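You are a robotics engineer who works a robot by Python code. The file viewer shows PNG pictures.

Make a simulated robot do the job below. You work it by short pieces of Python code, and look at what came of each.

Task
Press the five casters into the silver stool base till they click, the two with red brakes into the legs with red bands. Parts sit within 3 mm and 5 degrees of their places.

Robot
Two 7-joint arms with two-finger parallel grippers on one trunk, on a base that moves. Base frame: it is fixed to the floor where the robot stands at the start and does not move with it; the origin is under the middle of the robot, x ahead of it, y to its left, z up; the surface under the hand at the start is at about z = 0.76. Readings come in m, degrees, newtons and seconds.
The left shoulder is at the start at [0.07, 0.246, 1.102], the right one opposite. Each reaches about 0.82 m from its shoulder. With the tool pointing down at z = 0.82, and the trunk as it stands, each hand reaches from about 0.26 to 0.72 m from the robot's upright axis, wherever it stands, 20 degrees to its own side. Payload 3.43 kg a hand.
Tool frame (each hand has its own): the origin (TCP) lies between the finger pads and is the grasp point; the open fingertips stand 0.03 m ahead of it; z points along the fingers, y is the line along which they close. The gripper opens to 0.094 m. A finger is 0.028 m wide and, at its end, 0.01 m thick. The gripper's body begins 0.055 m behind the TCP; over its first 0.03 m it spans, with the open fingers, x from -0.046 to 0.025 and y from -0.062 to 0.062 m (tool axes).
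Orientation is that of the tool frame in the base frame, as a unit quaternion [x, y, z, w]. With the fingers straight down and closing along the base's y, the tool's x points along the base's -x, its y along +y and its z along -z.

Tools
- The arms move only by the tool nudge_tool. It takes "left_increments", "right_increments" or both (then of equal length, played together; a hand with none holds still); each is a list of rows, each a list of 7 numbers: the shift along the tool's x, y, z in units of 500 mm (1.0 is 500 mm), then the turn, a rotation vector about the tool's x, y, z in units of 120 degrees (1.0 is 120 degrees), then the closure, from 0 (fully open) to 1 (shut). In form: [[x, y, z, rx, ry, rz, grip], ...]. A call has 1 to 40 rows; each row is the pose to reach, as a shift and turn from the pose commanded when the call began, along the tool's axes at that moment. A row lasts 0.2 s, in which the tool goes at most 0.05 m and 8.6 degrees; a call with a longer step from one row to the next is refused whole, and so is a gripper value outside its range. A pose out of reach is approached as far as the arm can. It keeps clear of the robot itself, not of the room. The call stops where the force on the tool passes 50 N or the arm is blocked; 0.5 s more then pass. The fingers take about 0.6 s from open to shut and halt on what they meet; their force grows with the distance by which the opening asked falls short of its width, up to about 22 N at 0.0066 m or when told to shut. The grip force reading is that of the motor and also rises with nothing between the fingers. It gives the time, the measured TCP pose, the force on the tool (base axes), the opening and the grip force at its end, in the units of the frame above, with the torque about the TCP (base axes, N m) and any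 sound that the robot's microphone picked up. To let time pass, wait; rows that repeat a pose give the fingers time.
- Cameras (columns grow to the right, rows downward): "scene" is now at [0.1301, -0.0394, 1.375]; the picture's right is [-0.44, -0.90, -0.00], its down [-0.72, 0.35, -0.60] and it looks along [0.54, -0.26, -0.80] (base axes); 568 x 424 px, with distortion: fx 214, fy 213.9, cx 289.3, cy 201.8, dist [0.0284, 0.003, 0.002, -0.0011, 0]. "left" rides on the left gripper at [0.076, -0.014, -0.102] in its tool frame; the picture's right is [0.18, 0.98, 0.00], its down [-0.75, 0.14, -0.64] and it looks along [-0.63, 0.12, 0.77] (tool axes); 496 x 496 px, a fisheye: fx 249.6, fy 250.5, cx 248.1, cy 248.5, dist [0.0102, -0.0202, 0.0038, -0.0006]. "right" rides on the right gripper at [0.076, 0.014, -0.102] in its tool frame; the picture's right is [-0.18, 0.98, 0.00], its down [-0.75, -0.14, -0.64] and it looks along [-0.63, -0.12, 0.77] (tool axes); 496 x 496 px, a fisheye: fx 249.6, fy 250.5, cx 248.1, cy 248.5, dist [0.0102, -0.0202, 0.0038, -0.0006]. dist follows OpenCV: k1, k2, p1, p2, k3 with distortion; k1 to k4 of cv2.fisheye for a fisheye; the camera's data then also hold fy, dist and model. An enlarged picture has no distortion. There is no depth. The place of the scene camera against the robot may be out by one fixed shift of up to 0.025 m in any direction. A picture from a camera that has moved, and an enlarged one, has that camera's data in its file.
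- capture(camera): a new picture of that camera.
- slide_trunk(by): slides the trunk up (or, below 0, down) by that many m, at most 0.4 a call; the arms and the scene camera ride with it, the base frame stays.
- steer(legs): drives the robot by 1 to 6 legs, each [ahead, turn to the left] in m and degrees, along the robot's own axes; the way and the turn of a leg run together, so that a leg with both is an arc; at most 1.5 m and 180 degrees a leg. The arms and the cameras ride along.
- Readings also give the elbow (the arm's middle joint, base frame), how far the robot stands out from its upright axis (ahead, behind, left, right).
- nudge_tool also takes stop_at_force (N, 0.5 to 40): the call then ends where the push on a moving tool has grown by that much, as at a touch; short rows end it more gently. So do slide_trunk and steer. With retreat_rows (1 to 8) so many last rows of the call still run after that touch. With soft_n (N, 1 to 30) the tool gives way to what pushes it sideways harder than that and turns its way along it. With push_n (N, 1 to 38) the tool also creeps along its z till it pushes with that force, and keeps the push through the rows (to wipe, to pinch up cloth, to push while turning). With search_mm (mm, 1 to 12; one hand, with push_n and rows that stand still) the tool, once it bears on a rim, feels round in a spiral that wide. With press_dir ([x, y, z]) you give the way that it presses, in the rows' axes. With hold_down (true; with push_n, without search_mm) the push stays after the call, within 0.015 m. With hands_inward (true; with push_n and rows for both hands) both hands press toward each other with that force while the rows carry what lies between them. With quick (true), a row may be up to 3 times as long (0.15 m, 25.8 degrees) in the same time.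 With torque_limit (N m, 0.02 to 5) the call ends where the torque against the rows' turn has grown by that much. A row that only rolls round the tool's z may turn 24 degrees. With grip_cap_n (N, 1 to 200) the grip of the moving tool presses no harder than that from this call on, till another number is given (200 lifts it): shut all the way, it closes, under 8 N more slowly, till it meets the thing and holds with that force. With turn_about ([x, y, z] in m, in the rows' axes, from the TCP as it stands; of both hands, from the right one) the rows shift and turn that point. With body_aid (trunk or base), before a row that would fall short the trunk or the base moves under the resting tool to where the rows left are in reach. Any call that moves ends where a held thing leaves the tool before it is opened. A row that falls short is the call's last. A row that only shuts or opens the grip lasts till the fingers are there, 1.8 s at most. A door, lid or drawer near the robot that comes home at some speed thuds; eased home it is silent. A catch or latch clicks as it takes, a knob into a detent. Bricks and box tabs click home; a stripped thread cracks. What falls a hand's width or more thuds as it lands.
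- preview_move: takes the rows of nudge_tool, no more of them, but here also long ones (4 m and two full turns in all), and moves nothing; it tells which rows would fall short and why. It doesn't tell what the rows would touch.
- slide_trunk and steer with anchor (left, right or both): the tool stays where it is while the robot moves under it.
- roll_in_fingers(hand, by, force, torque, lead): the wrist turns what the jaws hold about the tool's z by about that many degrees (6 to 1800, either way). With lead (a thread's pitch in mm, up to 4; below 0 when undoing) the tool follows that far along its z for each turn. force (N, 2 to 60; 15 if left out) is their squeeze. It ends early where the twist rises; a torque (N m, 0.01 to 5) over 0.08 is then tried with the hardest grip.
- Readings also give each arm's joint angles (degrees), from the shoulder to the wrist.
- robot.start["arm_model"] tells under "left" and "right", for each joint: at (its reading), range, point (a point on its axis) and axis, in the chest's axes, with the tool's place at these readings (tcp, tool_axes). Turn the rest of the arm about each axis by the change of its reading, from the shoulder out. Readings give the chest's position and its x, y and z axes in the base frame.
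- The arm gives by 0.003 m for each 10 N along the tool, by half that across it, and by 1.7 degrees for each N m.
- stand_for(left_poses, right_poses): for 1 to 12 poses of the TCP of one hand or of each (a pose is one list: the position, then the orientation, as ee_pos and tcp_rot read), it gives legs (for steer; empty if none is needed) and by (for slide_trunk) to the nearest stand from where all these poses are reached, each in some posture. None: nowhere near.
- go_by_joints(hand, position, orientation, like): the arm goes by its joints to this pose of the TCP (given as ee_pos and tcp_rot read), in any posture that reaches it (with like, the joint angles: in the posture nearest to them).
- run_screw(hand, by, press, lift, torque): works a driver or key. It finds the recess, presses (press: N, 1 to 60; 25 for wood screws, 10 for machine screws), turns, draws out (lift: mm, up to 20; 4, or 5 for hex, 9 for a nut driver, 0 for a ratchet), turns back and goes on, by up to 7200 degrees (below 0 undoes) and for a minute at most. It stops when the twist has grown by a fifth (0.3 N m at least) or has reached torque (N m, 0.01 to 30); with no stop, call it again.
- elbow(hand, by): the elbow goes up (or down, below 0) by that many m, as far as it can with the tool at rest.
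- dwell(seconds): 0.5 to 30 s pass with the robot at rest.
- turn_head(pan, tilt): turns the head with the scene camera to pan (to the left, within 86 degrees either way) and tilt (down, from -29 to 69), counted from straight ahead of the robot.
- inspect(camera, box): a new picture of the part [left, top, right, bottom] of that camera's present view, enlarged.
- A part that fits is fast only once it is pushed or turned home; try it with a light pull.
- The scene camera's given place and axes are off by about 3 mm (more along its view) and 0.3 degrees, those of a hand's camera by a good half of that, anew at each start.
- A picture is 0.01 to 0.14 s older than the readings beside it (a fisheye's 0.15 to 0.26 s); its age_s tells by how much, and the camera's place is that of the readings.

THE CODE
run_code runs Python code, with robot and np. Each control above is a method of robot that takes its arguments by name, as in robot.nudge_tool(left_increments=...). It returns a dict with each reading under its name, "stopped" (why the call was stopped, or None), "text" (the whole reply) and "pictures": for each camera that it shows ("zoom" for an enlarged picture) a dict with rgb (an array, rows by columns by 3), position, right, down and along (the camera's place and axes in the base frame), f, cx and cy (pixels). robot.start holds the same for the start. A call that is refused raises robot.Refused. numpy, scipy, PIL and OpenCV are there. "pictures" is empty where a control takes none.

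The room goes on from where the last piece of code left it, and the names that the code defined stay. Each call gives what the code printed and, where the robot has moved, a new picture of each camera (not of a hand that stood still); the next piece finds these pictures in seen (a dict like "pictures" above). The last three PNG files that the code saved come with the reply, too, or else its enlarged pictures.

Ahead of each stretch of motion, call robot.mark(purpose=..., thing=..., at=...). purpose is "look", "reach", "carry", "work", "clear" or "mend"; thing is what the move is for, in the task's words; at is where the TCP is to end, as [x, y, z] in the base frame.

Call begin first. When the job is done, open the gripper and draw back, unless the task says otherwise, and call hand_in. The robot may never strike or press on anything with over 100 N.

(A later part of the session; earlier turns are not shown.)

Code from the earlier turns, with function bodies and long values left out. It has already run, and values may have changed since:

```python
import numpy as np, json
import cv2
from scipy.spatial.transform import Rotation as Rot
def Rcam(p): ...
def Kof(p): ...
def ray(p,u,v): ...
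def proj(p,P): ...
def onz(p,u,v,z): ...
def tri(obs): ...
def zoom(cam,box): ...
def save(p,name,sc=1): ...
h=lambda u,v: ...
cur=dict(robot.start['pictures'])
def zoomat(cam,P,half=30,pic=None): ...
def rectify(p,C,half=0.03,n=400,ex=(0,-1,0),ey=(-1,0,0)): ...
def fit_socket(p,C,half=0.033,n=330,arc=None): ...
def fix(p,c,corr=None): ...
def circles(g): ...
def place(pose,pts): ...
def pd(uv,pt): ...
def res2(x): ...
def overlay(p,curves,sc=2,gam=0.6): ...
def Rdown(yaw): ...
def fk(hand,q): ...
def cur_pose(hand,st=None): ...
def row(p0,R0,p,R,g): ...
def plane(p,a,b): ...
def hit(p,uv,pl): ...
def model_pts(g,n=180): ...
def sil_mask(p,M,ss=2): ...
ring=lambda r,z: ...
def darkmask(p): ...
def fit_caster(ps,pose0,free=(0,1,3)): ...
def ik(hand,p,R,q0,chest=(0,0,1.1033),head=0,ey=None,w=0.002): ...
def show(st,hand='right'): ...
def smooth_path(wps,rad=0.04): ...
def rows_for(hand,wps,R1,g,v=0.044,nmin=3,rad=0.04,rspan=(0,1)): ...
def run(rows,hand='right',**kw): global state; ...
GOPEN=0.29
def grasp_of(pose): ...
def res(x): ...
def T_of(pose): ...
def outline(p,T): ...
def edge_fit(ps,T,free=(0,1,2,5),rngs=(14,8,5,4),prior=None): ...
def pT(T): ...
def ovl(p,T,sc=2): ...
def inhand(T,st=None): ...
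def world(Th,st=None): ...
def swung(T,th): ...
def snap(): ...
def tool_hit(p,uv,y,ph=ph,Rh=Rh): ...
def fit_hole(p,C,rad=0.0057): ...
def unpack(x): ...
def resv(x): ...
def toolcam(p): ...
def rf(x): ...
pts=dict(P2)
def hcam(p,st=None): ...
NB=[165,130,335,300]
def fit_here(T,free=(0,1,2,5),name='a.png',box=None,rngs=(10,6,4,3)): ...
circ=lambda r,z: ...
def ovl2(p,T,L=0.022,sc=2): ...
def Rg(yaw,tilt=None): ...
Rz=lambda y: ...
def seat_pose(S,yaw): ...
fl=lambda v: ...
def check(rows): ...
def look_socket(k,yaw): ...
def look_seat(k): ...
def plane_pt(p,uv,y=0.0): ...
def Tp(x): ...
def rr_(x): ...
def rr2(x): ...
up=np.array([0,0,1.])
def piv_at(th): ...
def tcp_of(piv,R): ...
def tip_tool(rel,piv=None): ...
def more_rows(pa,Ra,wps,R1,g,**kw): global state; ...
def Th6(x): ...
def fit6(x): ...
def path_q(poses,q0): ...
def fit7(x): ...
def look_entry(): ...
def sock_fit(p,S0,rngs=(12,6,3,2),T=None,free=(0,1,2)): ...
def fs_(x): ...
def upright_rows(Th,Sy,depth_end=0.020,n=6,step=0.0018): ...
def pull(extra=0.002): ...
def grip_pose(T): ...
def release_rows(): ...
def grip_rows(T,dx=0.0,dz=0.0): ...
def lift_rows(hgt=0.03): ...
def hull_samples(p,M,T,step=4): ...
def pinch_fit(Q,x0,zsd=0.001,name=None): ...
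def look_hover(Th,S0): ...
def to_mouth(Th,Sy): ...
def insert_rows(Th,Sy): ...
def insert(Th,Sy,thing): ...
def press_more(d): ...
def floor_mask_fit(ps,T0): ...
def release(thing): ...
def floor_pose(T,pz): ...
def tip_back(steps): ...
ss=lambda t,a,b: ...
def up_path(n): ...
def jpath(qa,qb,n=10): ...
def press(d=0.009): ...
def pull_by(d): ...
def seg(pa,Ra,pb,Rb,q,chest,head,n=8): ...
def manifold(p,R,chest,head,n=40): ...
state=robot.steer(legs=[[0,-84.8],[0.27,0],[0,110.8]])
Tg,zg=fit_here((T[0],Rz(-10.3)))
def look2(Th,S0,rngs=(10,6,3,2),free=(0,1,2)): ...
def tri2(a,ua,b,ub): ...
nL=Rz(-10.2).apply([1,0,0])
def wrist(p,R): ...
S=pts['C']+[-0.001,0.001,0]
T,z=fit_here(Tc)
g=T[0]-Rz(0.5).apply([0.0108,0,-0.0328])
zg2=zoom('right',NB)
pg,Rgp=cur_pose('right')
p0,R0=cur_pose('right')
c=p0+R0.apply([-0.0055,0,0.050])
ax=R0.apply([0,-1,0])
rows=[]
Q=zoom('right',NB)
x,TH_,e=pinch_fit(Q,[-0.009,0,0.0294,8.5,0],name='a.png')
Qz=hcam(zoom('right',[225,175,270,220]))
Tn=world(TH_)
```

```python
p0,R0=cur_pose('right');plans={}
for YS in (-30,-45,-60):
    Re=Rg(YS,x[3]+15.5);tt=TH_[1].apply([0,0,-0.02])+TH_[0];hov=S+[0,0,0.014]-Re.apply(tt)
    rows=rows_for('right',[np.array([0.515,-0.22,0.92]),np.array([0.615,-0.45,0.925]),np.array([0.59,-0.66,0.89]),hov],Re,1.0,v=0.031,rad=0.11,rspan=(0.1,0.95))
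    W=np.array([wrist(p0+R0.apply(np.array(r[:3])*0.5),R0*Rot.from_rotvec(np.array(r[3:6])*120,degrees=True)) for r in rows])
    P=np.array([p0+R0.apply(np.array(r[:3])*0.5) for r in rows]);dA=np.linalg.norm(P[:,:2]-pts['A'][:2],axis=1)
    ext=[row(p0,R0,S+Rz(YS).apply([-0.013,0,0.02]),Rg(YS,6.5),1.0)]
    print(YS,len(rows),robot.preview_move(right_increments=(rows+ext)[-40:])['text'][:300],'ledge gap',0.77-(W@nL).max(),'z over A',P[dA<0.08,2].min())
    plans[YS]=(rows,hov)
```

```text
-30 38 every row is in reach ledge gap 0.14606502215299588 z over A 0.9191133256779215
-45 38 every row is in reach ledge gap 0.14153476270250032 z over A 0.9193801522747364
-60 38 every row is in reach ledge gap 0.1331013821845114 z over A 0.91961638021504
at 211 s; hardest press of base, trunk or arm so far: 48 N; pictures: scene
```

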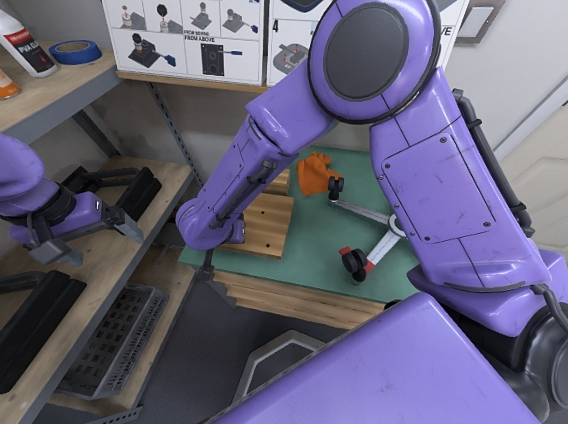

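```python
chs=np.array(state['chest position'])
def plan_C(YS,wps,rspan):
    Re=Rg(YS,x[3]+15);tt=TH_[1].apply([0,0,-0.02])+TH_[0];hov=S+[0,0,0.014]-Re.apply(tt)
    rows=rows_for('right',[np.array(w) for w in wps]+[hov],Re,1.0,v=0.032,rad=0.11,rspan=rspan)
    ps=[(p0+R0.apply(np.array(r[:3])*0.5),R0*Rot.from_rotvec(np.array(r[3:6])*120,degrees=True)) for r in rows]
    W=np.array([wrist(*a) for a in ps]);Qs=path_q(ps,np.array(state['right_joint angles']))
    print(YS,rspan,len(rows),'gap',round(0.77-(W@nL).max(),3),'max step',np.abs(np.diff(Qs[:,:7],axis=0)).max(0),'min J6',np.abs(Qs[:,5]).min(),'err',Qs[:,7].max(),'end',Qs[-1,:7])
    return rows,hov,Qs,np.array([a[0] for a in ps])
for wps in ([[0.515,-0.22,0.92],[0.615,-0.45,0.928],[0.59,-0.66,0.89]],[[0.525,-0.22,0.925],[0.645,-0.46,0.928],[0.62,-0.68,0.875]]):
    for YS in (-5,-30,-50,-70):
        for rs in ((0.1,0.95),(0.0,0.6)):
            plan_C(YS,wps,rs)
```

```text
-5 (0.1, 0.95) 37 gap 0.146 max step [ 5. 17. 10.  2. 15. 21. 19.] min J6 12.0 err 0.0 end [167.  41. -78. 106.  59. -31. -86.]
-5 (0.0, 0.6) 37 gap 0.147 max step [ 6. 27. 14.  2. 16. 32. 20.] min J6 11.0 err 0.0 end [168.  41. -78. 106.  58. -31. -85.]
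-30 (0.1, 0.95) 37 gap 0.145 max step [ 4.  9.  9.  2. 13. 13. 15.] min J6 9.0 err 0.0 end [168.  38. -73. 111.  46. -14. -57.]
-30 (0.0, 0.6) 37 gap 0.143 max step [ 4. 12.  9.  2. 17. 16. 19.] min J6 9.0 err 0.0 end [168.  38. -73. 111.  46. -14. -57.]
-50 (0.1, 0.95) 37 gap 0.138 max step [4. 7. 7. 2. 6. 9. 8.] min J6 9.0 err 0.0 end [168.  37. -68. 112. -21.  -9.  29.]
-50 (0.0, 0.6) 37 gap 0.131 max step [3. 4. 7. 2. 6. 9. 8.] min J6 9.0 err 0.0 end [168.  37. -68. 112. -21.  -9.  29.]
-70 (0.1, 0.95) 36 gap 0.124 max step [3. 5. 6. 2. 2. 7. 5.] min J6 22.0 err 0.0 end [168.  39. -62. 110. -51. -22.  85.]
-70 (0.0, 0.6) 36 gap 0.112 max step [3. 3. 6. 2. 3. 6. 6.] min J6 22.0 err 0.0 end [168.  39. -62. 110. -51. -22.  85.]
-5 (0.1, 0.95) 39 gap 0.114 max step [ 5. 11. 10.  2. 13. 16. 15.] min J6 15.0 err 0.0 end [168.  41. -78. 106.  58. -31. -85.]
-5 (0.0, 0.6) 39 gap 0.115 max step [ 4. 10. 10.  2. 14. 14. 17.] min J6 14.0 err 0.0 end [168.  41. -78. 106.  58. -31. -85.]
-30 (0.1, 0.95) 38 gap 0.113 max step [ 4. 12.  9.  2. 14. 15. 15.] min J6 10.0 err 0.0 end [168.  38. -73. 111.  46. -14. -57.]
-30 (0.0, 0.6) 38 gap 0.111 max step [ 4.  8.  8.  2. 17. 12. 19.] min J6 10.0 err 0.0 end [168.  38. -73. 111.  46. -14. -57.]
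-50 (0.1, 0.95) 38 gap 0.107 max step [3. 5. 7. 2. 6. 9. 8.] min J6 9.0 err 0.0 end [168.  37. -68. 112. -21.  -9.  29.]
-50 (0.0, 0.6) 38 gap 0.099 max step [4. 5. 8. 2. 6. 9. 8.] min J6 9.0 err 0.0 end [168.  37. -68. 112. -21.  -9.  29.]
-70 (0.1, 0.95) 38 gap 0.095 max step [3. 4. 6. 2. 2. 6. 3.] min J6 22.0 err 0.0 end [168.  39. -62. 110. -51. -22.  85.]
-70 (0.0, 0.6) 38 gap 0.08 max step [3. 4. 6. 2. 3. 6. 5.] min J6 22.0 err 0.0 end [168.  39. -62. 110. -51. -22.  85.]
at 211 s; hardest press of base, trunk or arm so far: 48 N; pictures: none, as the robot has not moved
```

```python
YS=-70
rows,hov,Qs,P=plan_C(YS,[[0.515,-0.22,0.922],[0.615,-0.45,0.93],[0.59,-0.66,0.89]],(0.1,0.95))
ext=[row(p0,R0,S+Rz(YS).apply([-0.013,0,0.02]),Rg(YS,6.5),1.0)];check(rows+ext)
robot.mark(purpose='carry',thing='last plain caster',at=fl(hov))
run(rows);assert not state['stopped']
Q=zoom('right',NB);x2,TH2_,e=pinch_fit(Q,x,name='a.png');print(x2,e)
Sy,tip=look_hover(TH_,S)
```

```text
-70 (0.1, 0.95) 36 gap 0.124 max step [3. 5. 7. 2. 2. 8. 5.] min J6 22.0 err 0.0 end [168.  39. -62. 110. -51. -22.  85.]
every row is in reach 37
{'stopped': None, 'time_s': 218.8, 'right_ee_pos': [0.537, -0.789, 0.853], 'right_tcp_rot': [0.564, 0.805, -0.103, 0.153], 'right_force': [-0.4, 0.3, -0.8], 'right_torque': [0.05, -0.01, -0.01], 'right_width': 0.0347, 'right_grip_force': 21.8, 'right_joint angles': [162.5, 37.2, -61.5, 109.5, -40.1, -17.4, 75.1], 'right_elbow': [0.3657, -0.6017, 1.3064], "right joints allow a turn about the tool's z of": [180.0, -260.0], 'chest position': [0.0356, -0.2713, 1.1048], 'hardest press of base, trunk or arm so far': '48 N', 'stops so far': 1}
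[-0.0083 -0.0001  0.0289  6.967  -0.0522] 0.20189945736309364
socket [ 0.5415 -0.8128  0.7952] 0.45 177 tip-socket [0.0006 0.0041 0.0099] axis [-0.2542 -0.0069  0.9671]
at 219 s; hardest press of base, trunk or arm so far: 48 N; pictures: scene, right, a.png, b.png
```

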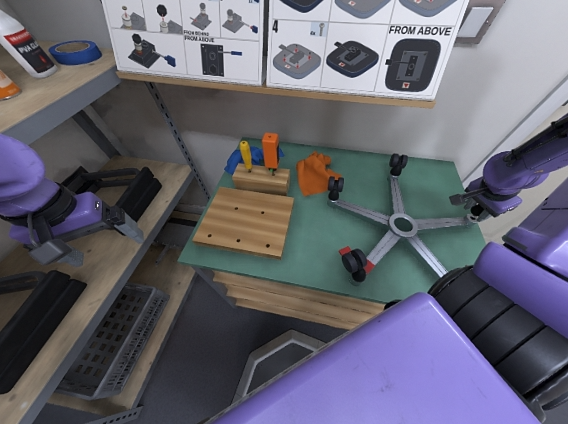

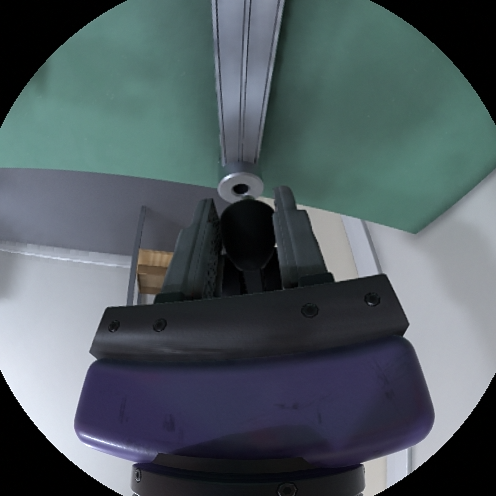

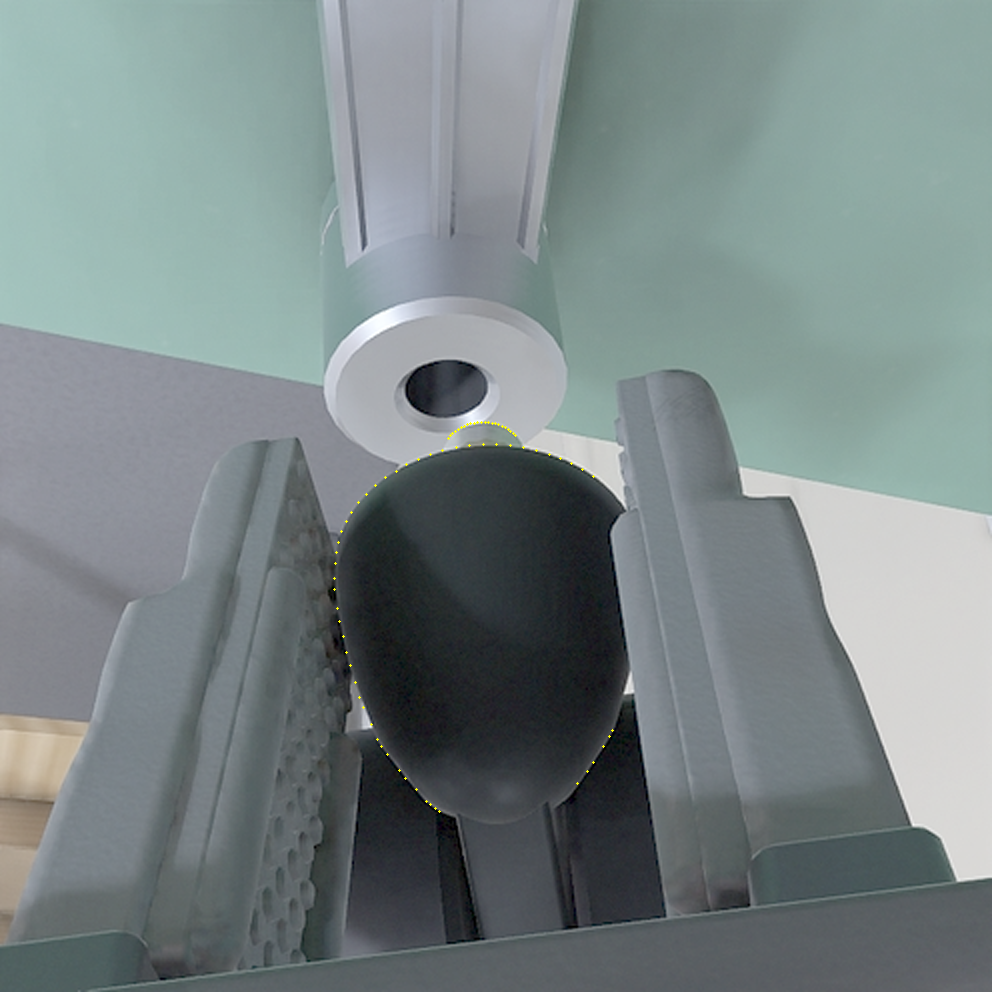

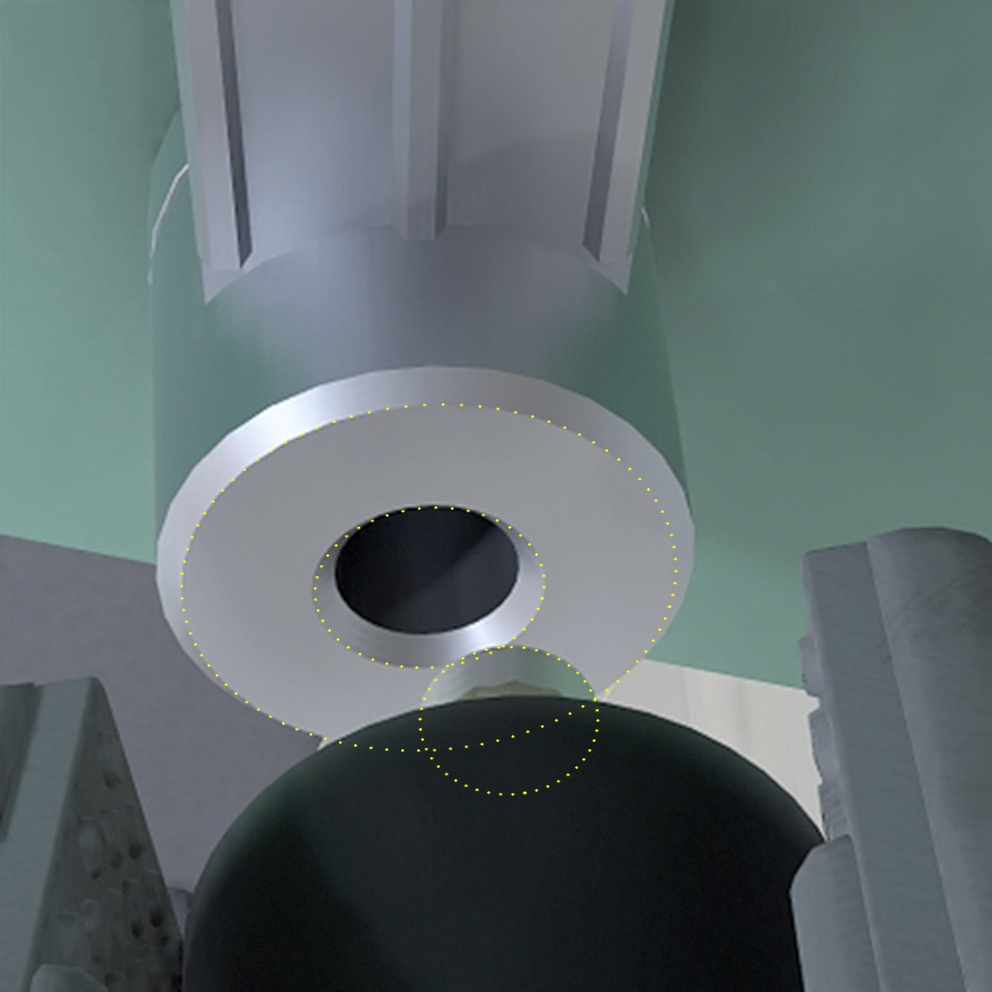

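```python
TH_=TH2_;SC=Sy.copy()
Tn=world(TH_);tip=Tn[1].apply([0,0,-0.02])+Tn[0]
p0,R0=cur_pose('right');d=SC+Rz(YS).apply([0.0007,0,0.0022])-tip;print('move',Rz(-YS).apply(d))
run(rows_for('right',[p0+d*[1,1,0.5],p0+d],R0,1.0,v=0.0045,rad=0.003),stop_at_force=3)
Sy,tip=look2(TH_,SC,(16,10,6,3,2),free=(0,1))
Sy,tip=look2(TH_,Sy,(4,3,2))
```

```text
move [ 0.0003 -0.0041 -0.0077]
{'stopped': None, 'time_s': 220.0, 'right_ee_pos': [0.5337, -0.7918, 0.8469], 'right_tcp_rot': [0.564, 0.805, -0.104, 0.154], 'right_force': [-0.1, -0.5, -1.0], 'right_torque': [0.02, 0.05, 0.03], 'right_width': 0.0347, 'right_grip_force': 22.4, 'right_joint angles': [161.5, 37.9, -61.8, 109.6, -40.7, -15.6, 74.9], 'right_elbow': [0.3702, -0.6031, 1.3032], "right joints allow a turn about the tool's z of": [190.0, -260.0], 'chest position': [0.0357, -0.2713, 1.1048], 'hardest press of base, trunk or arm so far': '48 N', 'stops so far': 1}
socket [ 0.541  -0.812   0.7952] 0.95 80 tip-socket [0.0029 0.0002 0.0038] axis [-0.2494 -0.0053  0.9684]
socket [ 0.5411 -0.8124  0.7949] 0.94 81 tip-socket [0.0025 0.0003 0.0041] axis [-0.2494 -0.0053  0.9684]
at 220 s; hardest press of base, trunk or arm so far: 48 N; pictures: scene, right, b.png
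```

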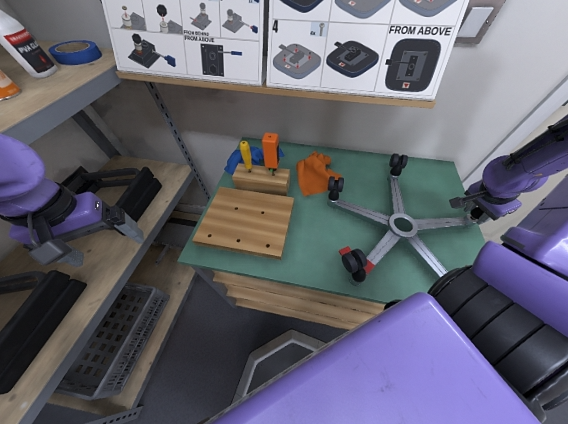

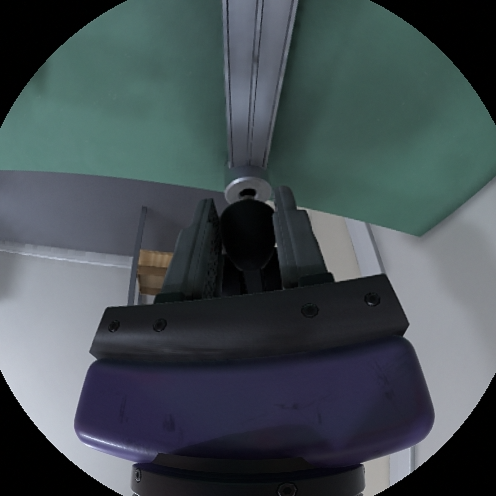

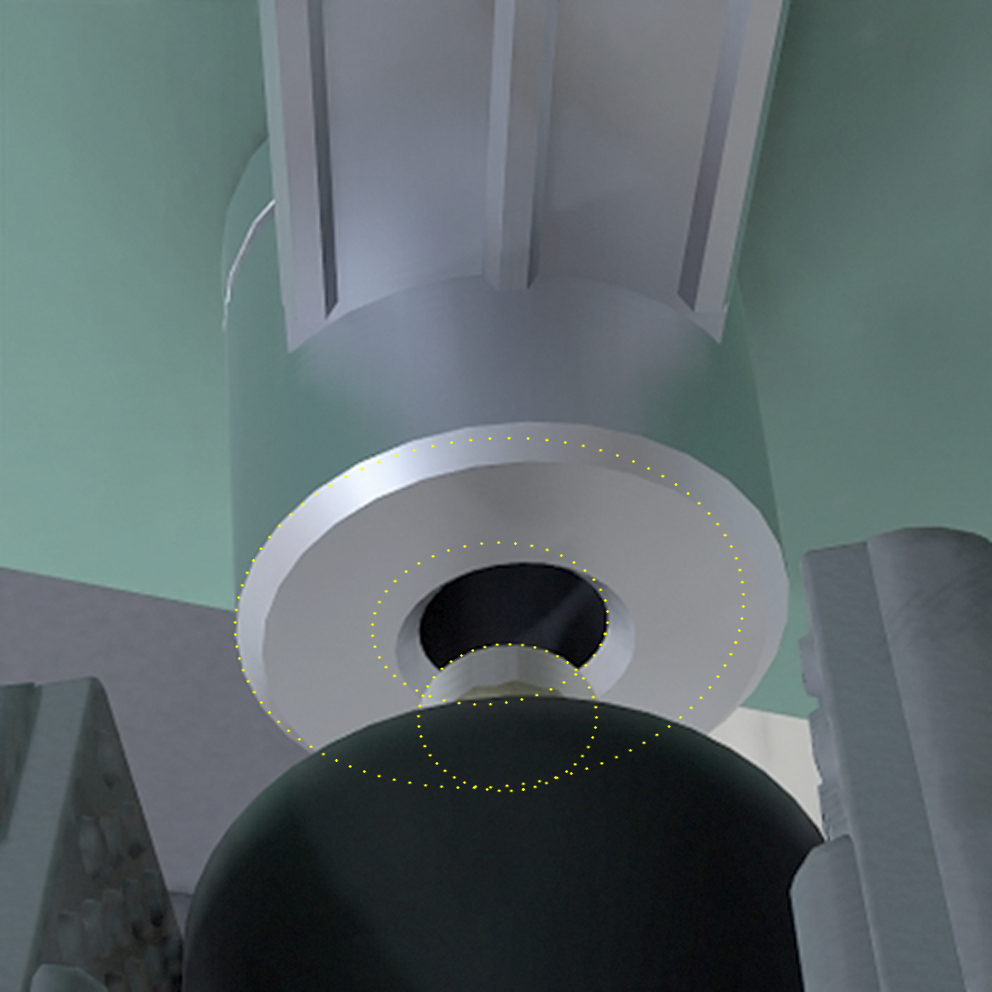

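```python
def look3(Th,S0):
    Qe=hcam(zoom('right',[207,145,287,225]));Tn=world(Th);tip=Tn[1].apply([0,0,-0.02])+Tn[0];c=[]
    for a in np.arange(-3,3.1,1)*1e-3:
        for b in np.arange(-2.5,2.6,1)*1e-3:
            try:
                Sy,e,n=sock_fit(Qe,S0+Rz(YS).apply([a,b,0]),(6,3,2),T=Tn,free=(0,1));c.append((n/(e+1),Sy))
            except Exception: pass
    Sy=max(c,key=lambda t:t[0])[1]
    Sy,e,n=sock_fit(Qe,Sy,(3,2),T=Tn);print('socket',Sy,round(e,2),n,'tip-socket',Rz(-YS).apply(tip-Sy),'axis',Rz(-YS).apply(Tn[1].apply([0,0,1])))
    save(overlay(Qe,[circ(0.0155,0)+Sy,circ(0.0072,0)[::2]+Sy,Tn[1].apply(circ(0.0054,-0.0185)[::2])+Tn[0]],2,0.7),'b.png');return Sy,tip
Sy,tip=look3(TH_,SC)
```

```text
socket [ 0.5428 -0.8129  0.796 ] 0.5 145 tip-socket [ 0.0015 -0.0011  0.003 ] axis [-0.2494 -0.0053  0.9684]
at 220 s; hardest press of base, trunk or arm so far: 48 N; pictures: b.png
```

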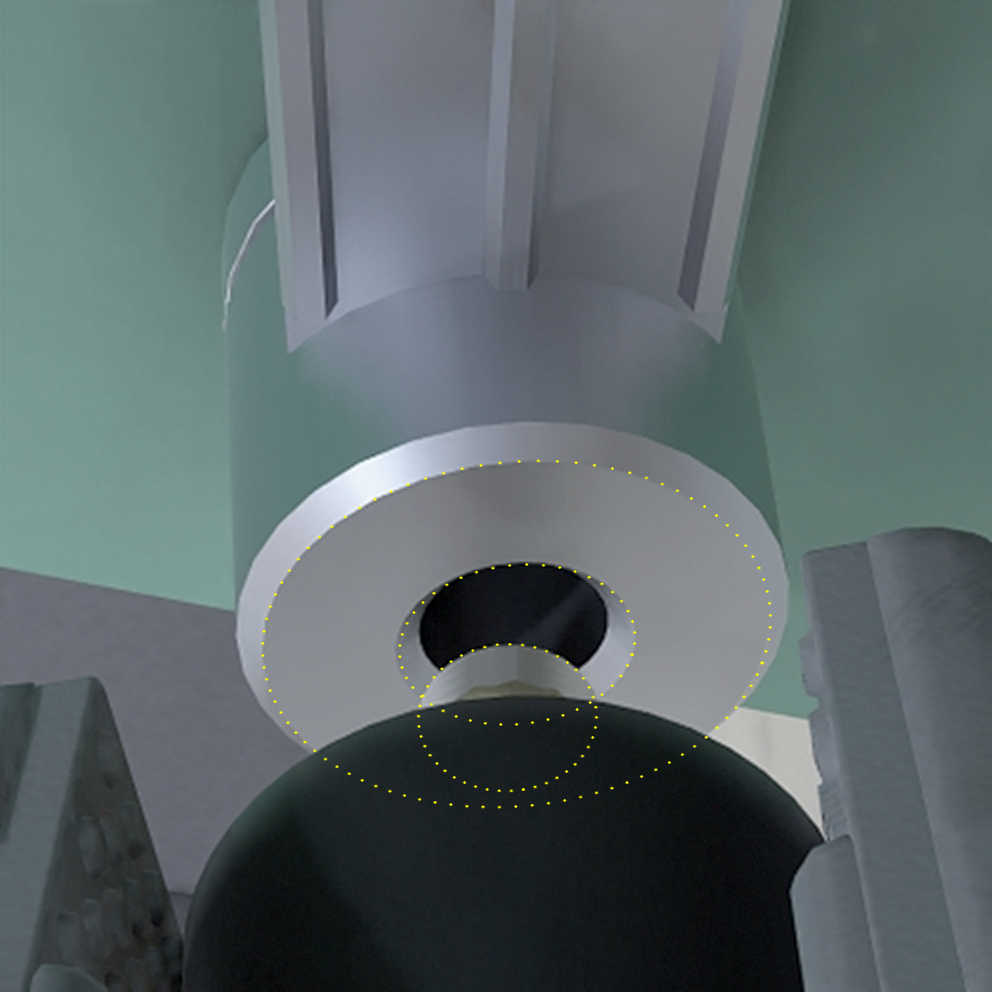

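```python
p0,R0=cur_pose('right');d=Sy+Rz(YS).apply([0.0007,0,0.0004])-tip;print('move',Rz(-YS).apply(d))
run(rows_for('right',[p0+d*[1,1,0.5],p0+d],R0,1.0,v=0.0045,rad=0.001))
Sy,tip=look3(TH_,Sy)
```

```text
move [-0.0008  0.0011 -0.0026]
{'stopped': None, 'time_s': 220.8, 'right_ee_pos': [0.5336, -0.7918, 0.8429], 'right_tcp_rot': [0.564, 0.805, -0.103, 0.153], 'right_force': [0.7, 0.6, -0.8], 'right_torque': [0.04, 0.02, 0.0], 'right_width': 0.0347, 'right_grip_force': 22.0, 'right_joint angles': [160.8, 38.1, -61.5, 109.5, -40.8, -15.2, 75.0], 'right_elbow': [0.3703, -0.6022, 1.3004], "right joints allow a turn about the tool's z of": [190.0, -260.0], 'chest position': [0.0356, -0.2713, 1.1048], 'hardest press of base, trunk or arm so far': '48 N', 'stops so far': 1}
socket [ 0.5429 -0.8135  0.7946] 0.58 129 tip-socket [ 0.0007 -0.0011  0.0004] axis [-0.2467 -0.0058  0.9691]
at 221 s; hardest press of base, trunk or arm so far: 48 N; pictures: scene, b.png
```

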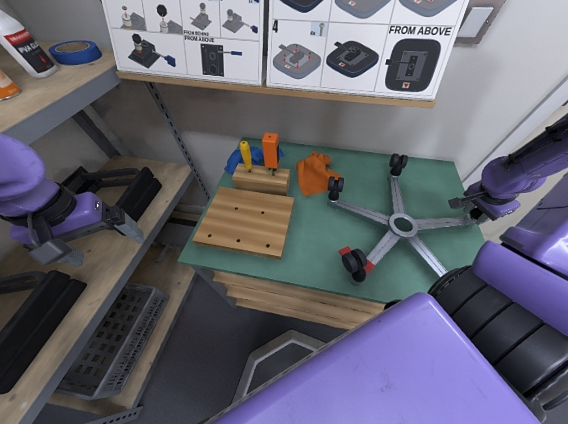

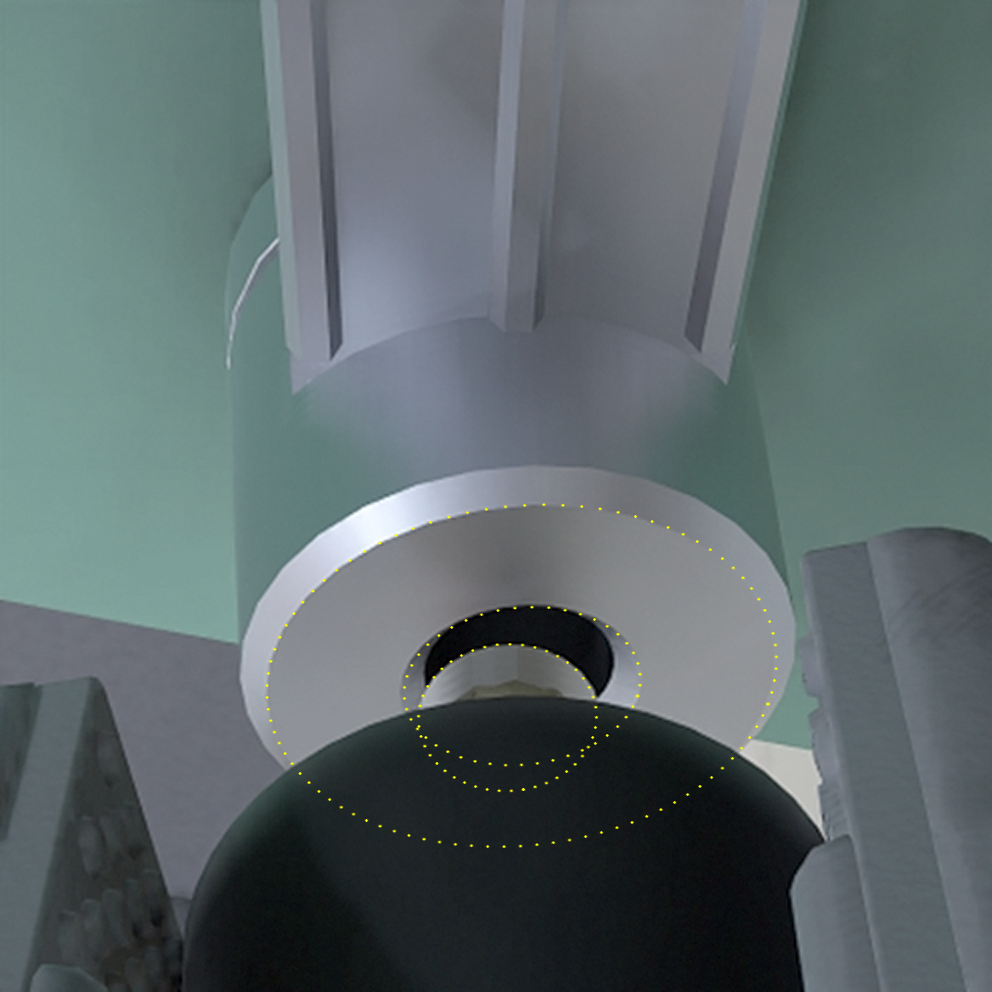

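```python
pe=insert(TH_,Sy,'last plain caster')
```

```text
every row is in reach 15
{'stopped': None, 'time_s': 224.2, 'right_ee_pos': [0.538, -0.8014, 0.8285], 'right_tcp_rot': [0.574, 0.816, -0.038, 0.05], 'right_force': [-1.0, -2.9, -0.2], 'right_torque': [-0.06, -0.02, -0.02], 'right_width': 0.0347, 'right_grip_force': 22.1, 'right_joint angles': [161.3, 45.9, -62.7, 96.1, -1.6, -33.6, 42.6], 'right_elbow': [0.3724, -0.6314, 1.272], "right joints allow a turn about the tool's z of": [170.0, -220.0], 'chest position': [0.0354, -0.2715, 1.1045], 'hardest press of base, trunk or arm so far': '48 N', 'stops so far': 1}
from seat [-0.001   0.0011  0.0016]
at 224 s; hardest press of base, trunk or arm so far: 48 N; pictures: scene, right, a.png
```

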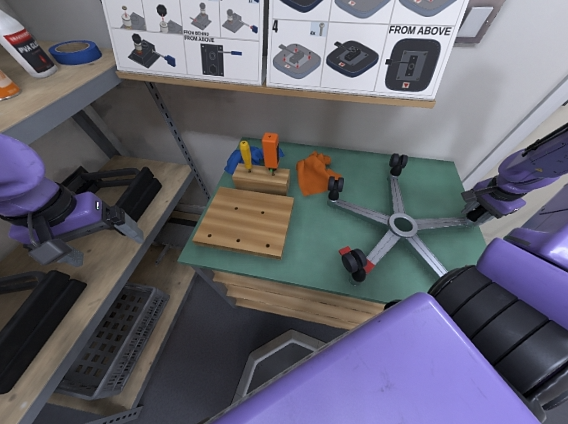

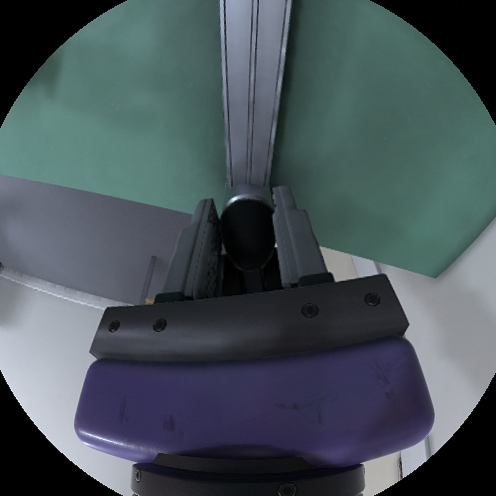

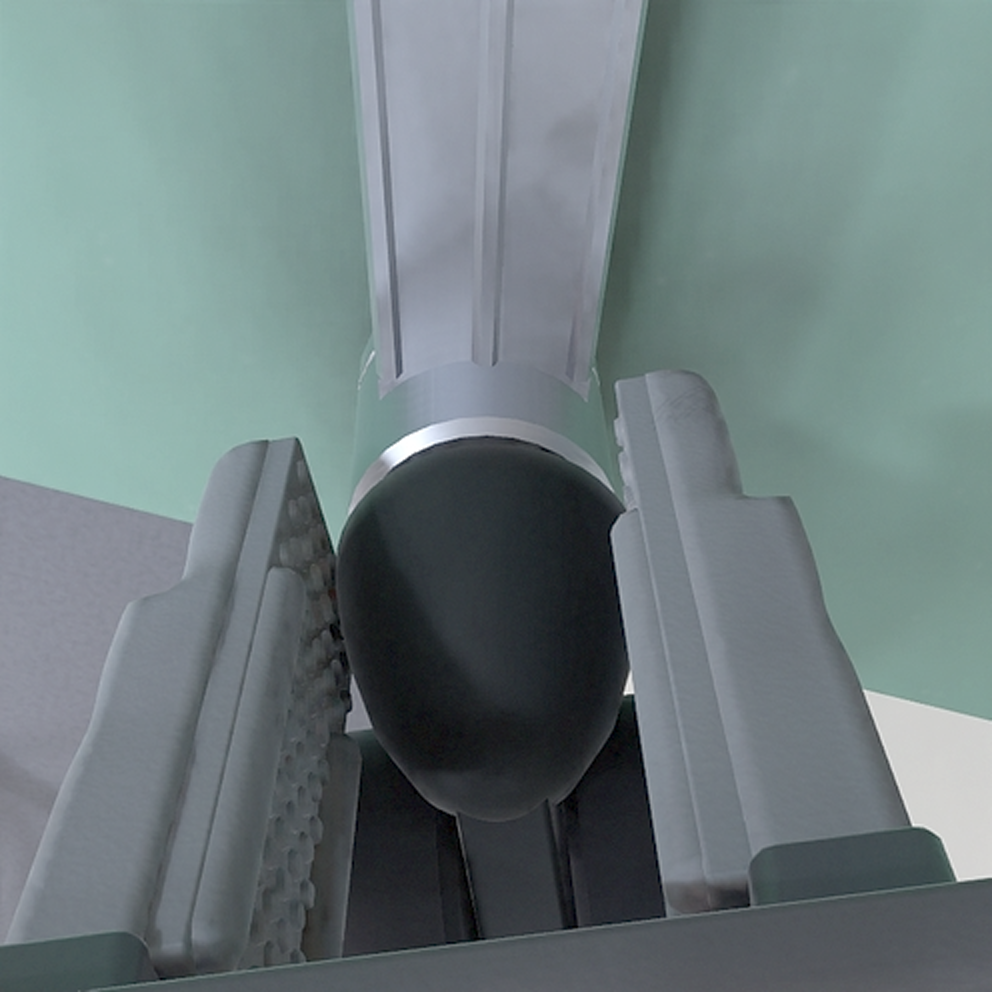

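```python
zp0=cur_pose('right')[0][2];dpress=0.012
press(dpress)
save(overlay(zoom('right',NB),[],2,0.6),'a.png')
```

```text
{'stopped': None, 'time_s': 225.7, 'left_mean force': [-0.24, 0.28, -0.24], 'right_ee_pos': [0.5389, -0.8016, 0.8259], 'right_tcp_rot': [0.574, 0.816, -0.043, 0.056], 'right_force': [-3.4, -3.1, 19.7], 'right_mean force': [-4.48, -1.78, 18.87], 'right_torque': [-0.31, 0.11, -0.06], 'right_width': 0.0348, 'right_grip_force': 21.8, 'right_joint angles': [157.4, 45.4, -61.7, 95.7, 3.0, -32.2, 39.1], 'right_elbow': [0.3833, -0.6228, 1.2716], "right joints allow a turn about the tool's z of": [170.0, -220.0], 'chest position': [0.0313, -0.2695, 1.1056], 'heard': 'snap', 'hardest press of base, trunk or arm so far': '48 N', 'stops so far': 1}
from seat [-0.0001  0.0009 -0.001 ] heard snap
at 226 s; hardest press of base, trunk or arm so far: 48 N; pictures: scene, a.png
```

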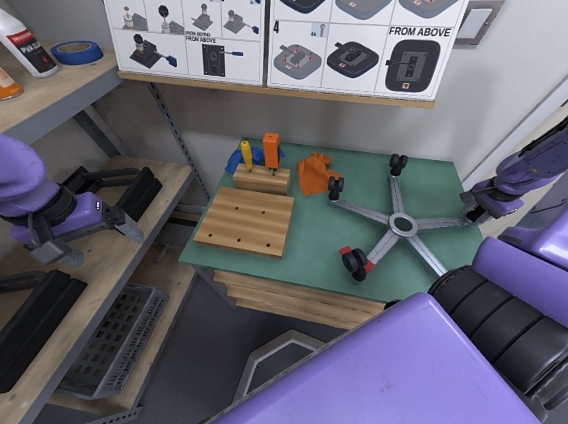

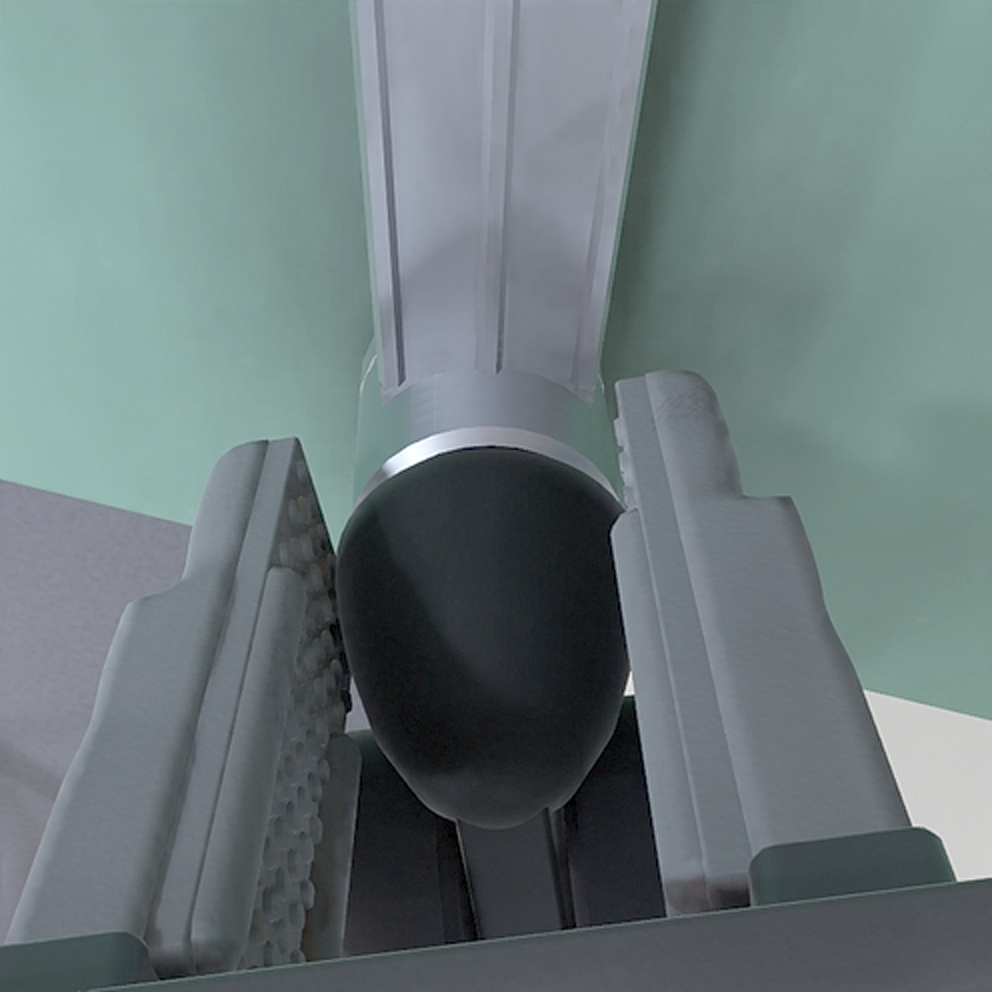

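```python
pull_by(0.0122)
save(overlay(zoom('right',NB),[],2,0.6),'a.png')
```

```text
{'stopped': None, 'time_s': 226.8, 'left_mean force': [0.14, -0.41, -0.02], 'right_ee_pos': [0.5391, -0.8021, 0.826], 'right_tcp_rot': [0.574, 0.816, -0.039, 0.05], 'right_force': [-2.5, -2.9, -4.1], 'right_mean force': [-3.37, -2.31, -2.84], 'right_torque': [0.0, 0.03, 0.04], 'right_width': 0.0347, 'right_grip_force': 22.4, 'right_joint angles': [156.5, 44.4, -62.2, 96.0, 7.5, -33.3, 35.9], 'right_elbow': [0.3855, -0.6167, 1.2714], "right joints allow a turn about the tool's z of": [170.0, -220.0], 'chest position': [0.0345, -0.2726, 1.105], 'hardest press of base, trunk or arm so far': '48 N', 'stops so far': 1}
rose [ 0.0002 -0.0005  0.0001]
at 227 s; hardest press of base, trunk or arm so far: 48 N; pictures: scene, a.png
```

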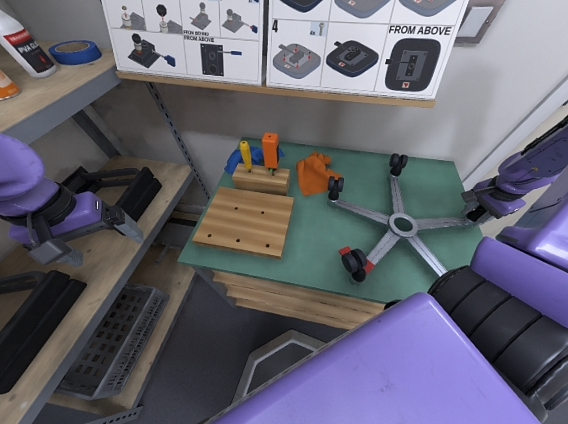

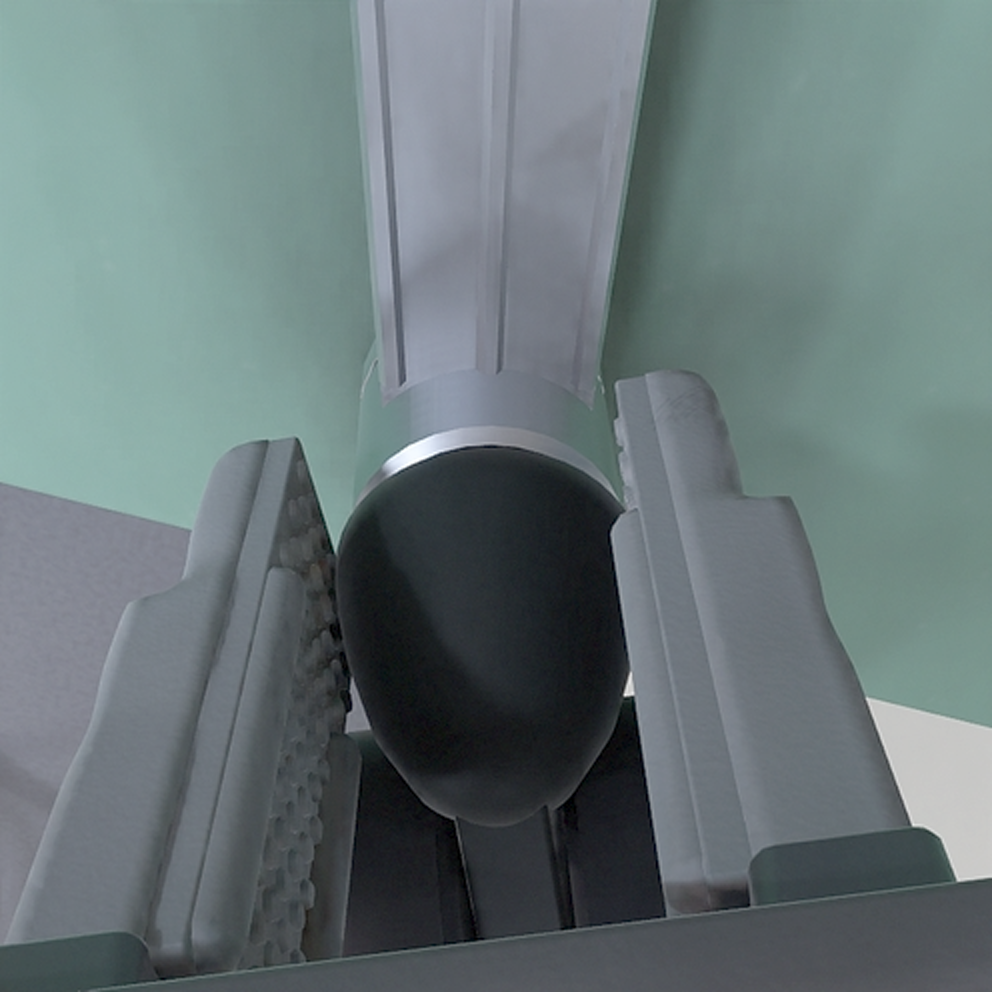

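```python
release('last plain caster')
p0,R0=cur_pose('right');tgt=p0+[-0.01,0.015,0.125]
robot.mark(purpose='clear',thing='stool base',at=fl(tgt))
rows=rows_for('right',[p0+up*0.07,tgt],R0,GOPEN,v=0.03,rad=0.02)
for i,r in enumerate(rows): r[6]=GOPEN*(1-(i+1)/len(rows))
check(rows);run(rows)
snap()
ims=[]
for nm in ('R1','A','B','C'):
    ims.append(cv2.resize(overlay(zoomat('scene',pts[nm]+[0,0,0.02],28,pic=fix(cur['scene'],'scene')),[],1,0.6),(568,424)))
save(np.vstack([np.hstack(ims[:2]),np.hstack(ims[2:])]),'a.png')
ims=[]
for nm in ('R2','C','B'):
    try: ims.append(overlay(zoomat('right',pts[nm]+[0,0,0.025],55),[],1,0.6))
    except Exception as ex: print(nm,ex)
save(np.hstack(ims),'b.png');save(cur['scene'],'c.png',2)
```

```text
{'stopped': None, 'time_s': 227.7, 'right_ee_pos': [0.539, -0.8014, 0.8279], 'right_tcp_rot': [0.573, 0.817, -0.039, 0.049], 'right_force': [-0.1, -0.4, 0.5], 'right_torque': [-0.01, 0.01, 0.0], 'right_width': 0.0669, 'right_grip_force': 0.0, 'right_joint angles': [156.3, 44.4, -61.9, 95.9, 7.5, -33.4, 36.1], 'right_elbow': [0.3854, -0.6202, 1.2749], "right joints allow a turn about the tool's z of": [170.0, -220.0], 'chest position': [0.0345, -0.2721, 1.1052], 'hardest press of base, trunk or arm so far': '48 N', 'stops so far': 1}
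every row is in reach 7
{'stopped': None, 'time_s': 229.5, 'right_ee_pos': [0.5286, -0.7872, 0.953], 'right_tcp_rot': [0.574, 0.817, -0.033, 0.049], 'right_force': [-0.5, -0.3, 0.4], 'right_torque': [-0.01, 0.02, 0.0], 'right_width': 0.0936, 'right_grip_force': 0.0, 'right_joint angles': [156.7, 23.5, -71.0, 102.4, 30.6, -50.3, 26.7], 'right_elbow': [0.3701, -0.539, 1.3369], "right joints allow a turn about the tool's z of": [160.0, -210.0], 'chest position': [0.0351, -0.2717, 1.1045], 'hardest press of base, trunk or arm so far': '48 N', 'stops so far': 1}
at 230 s; hardest press of base, trunk or arm so far: 48 N; pictures: scene, right, a.png, b.png, c.png
```

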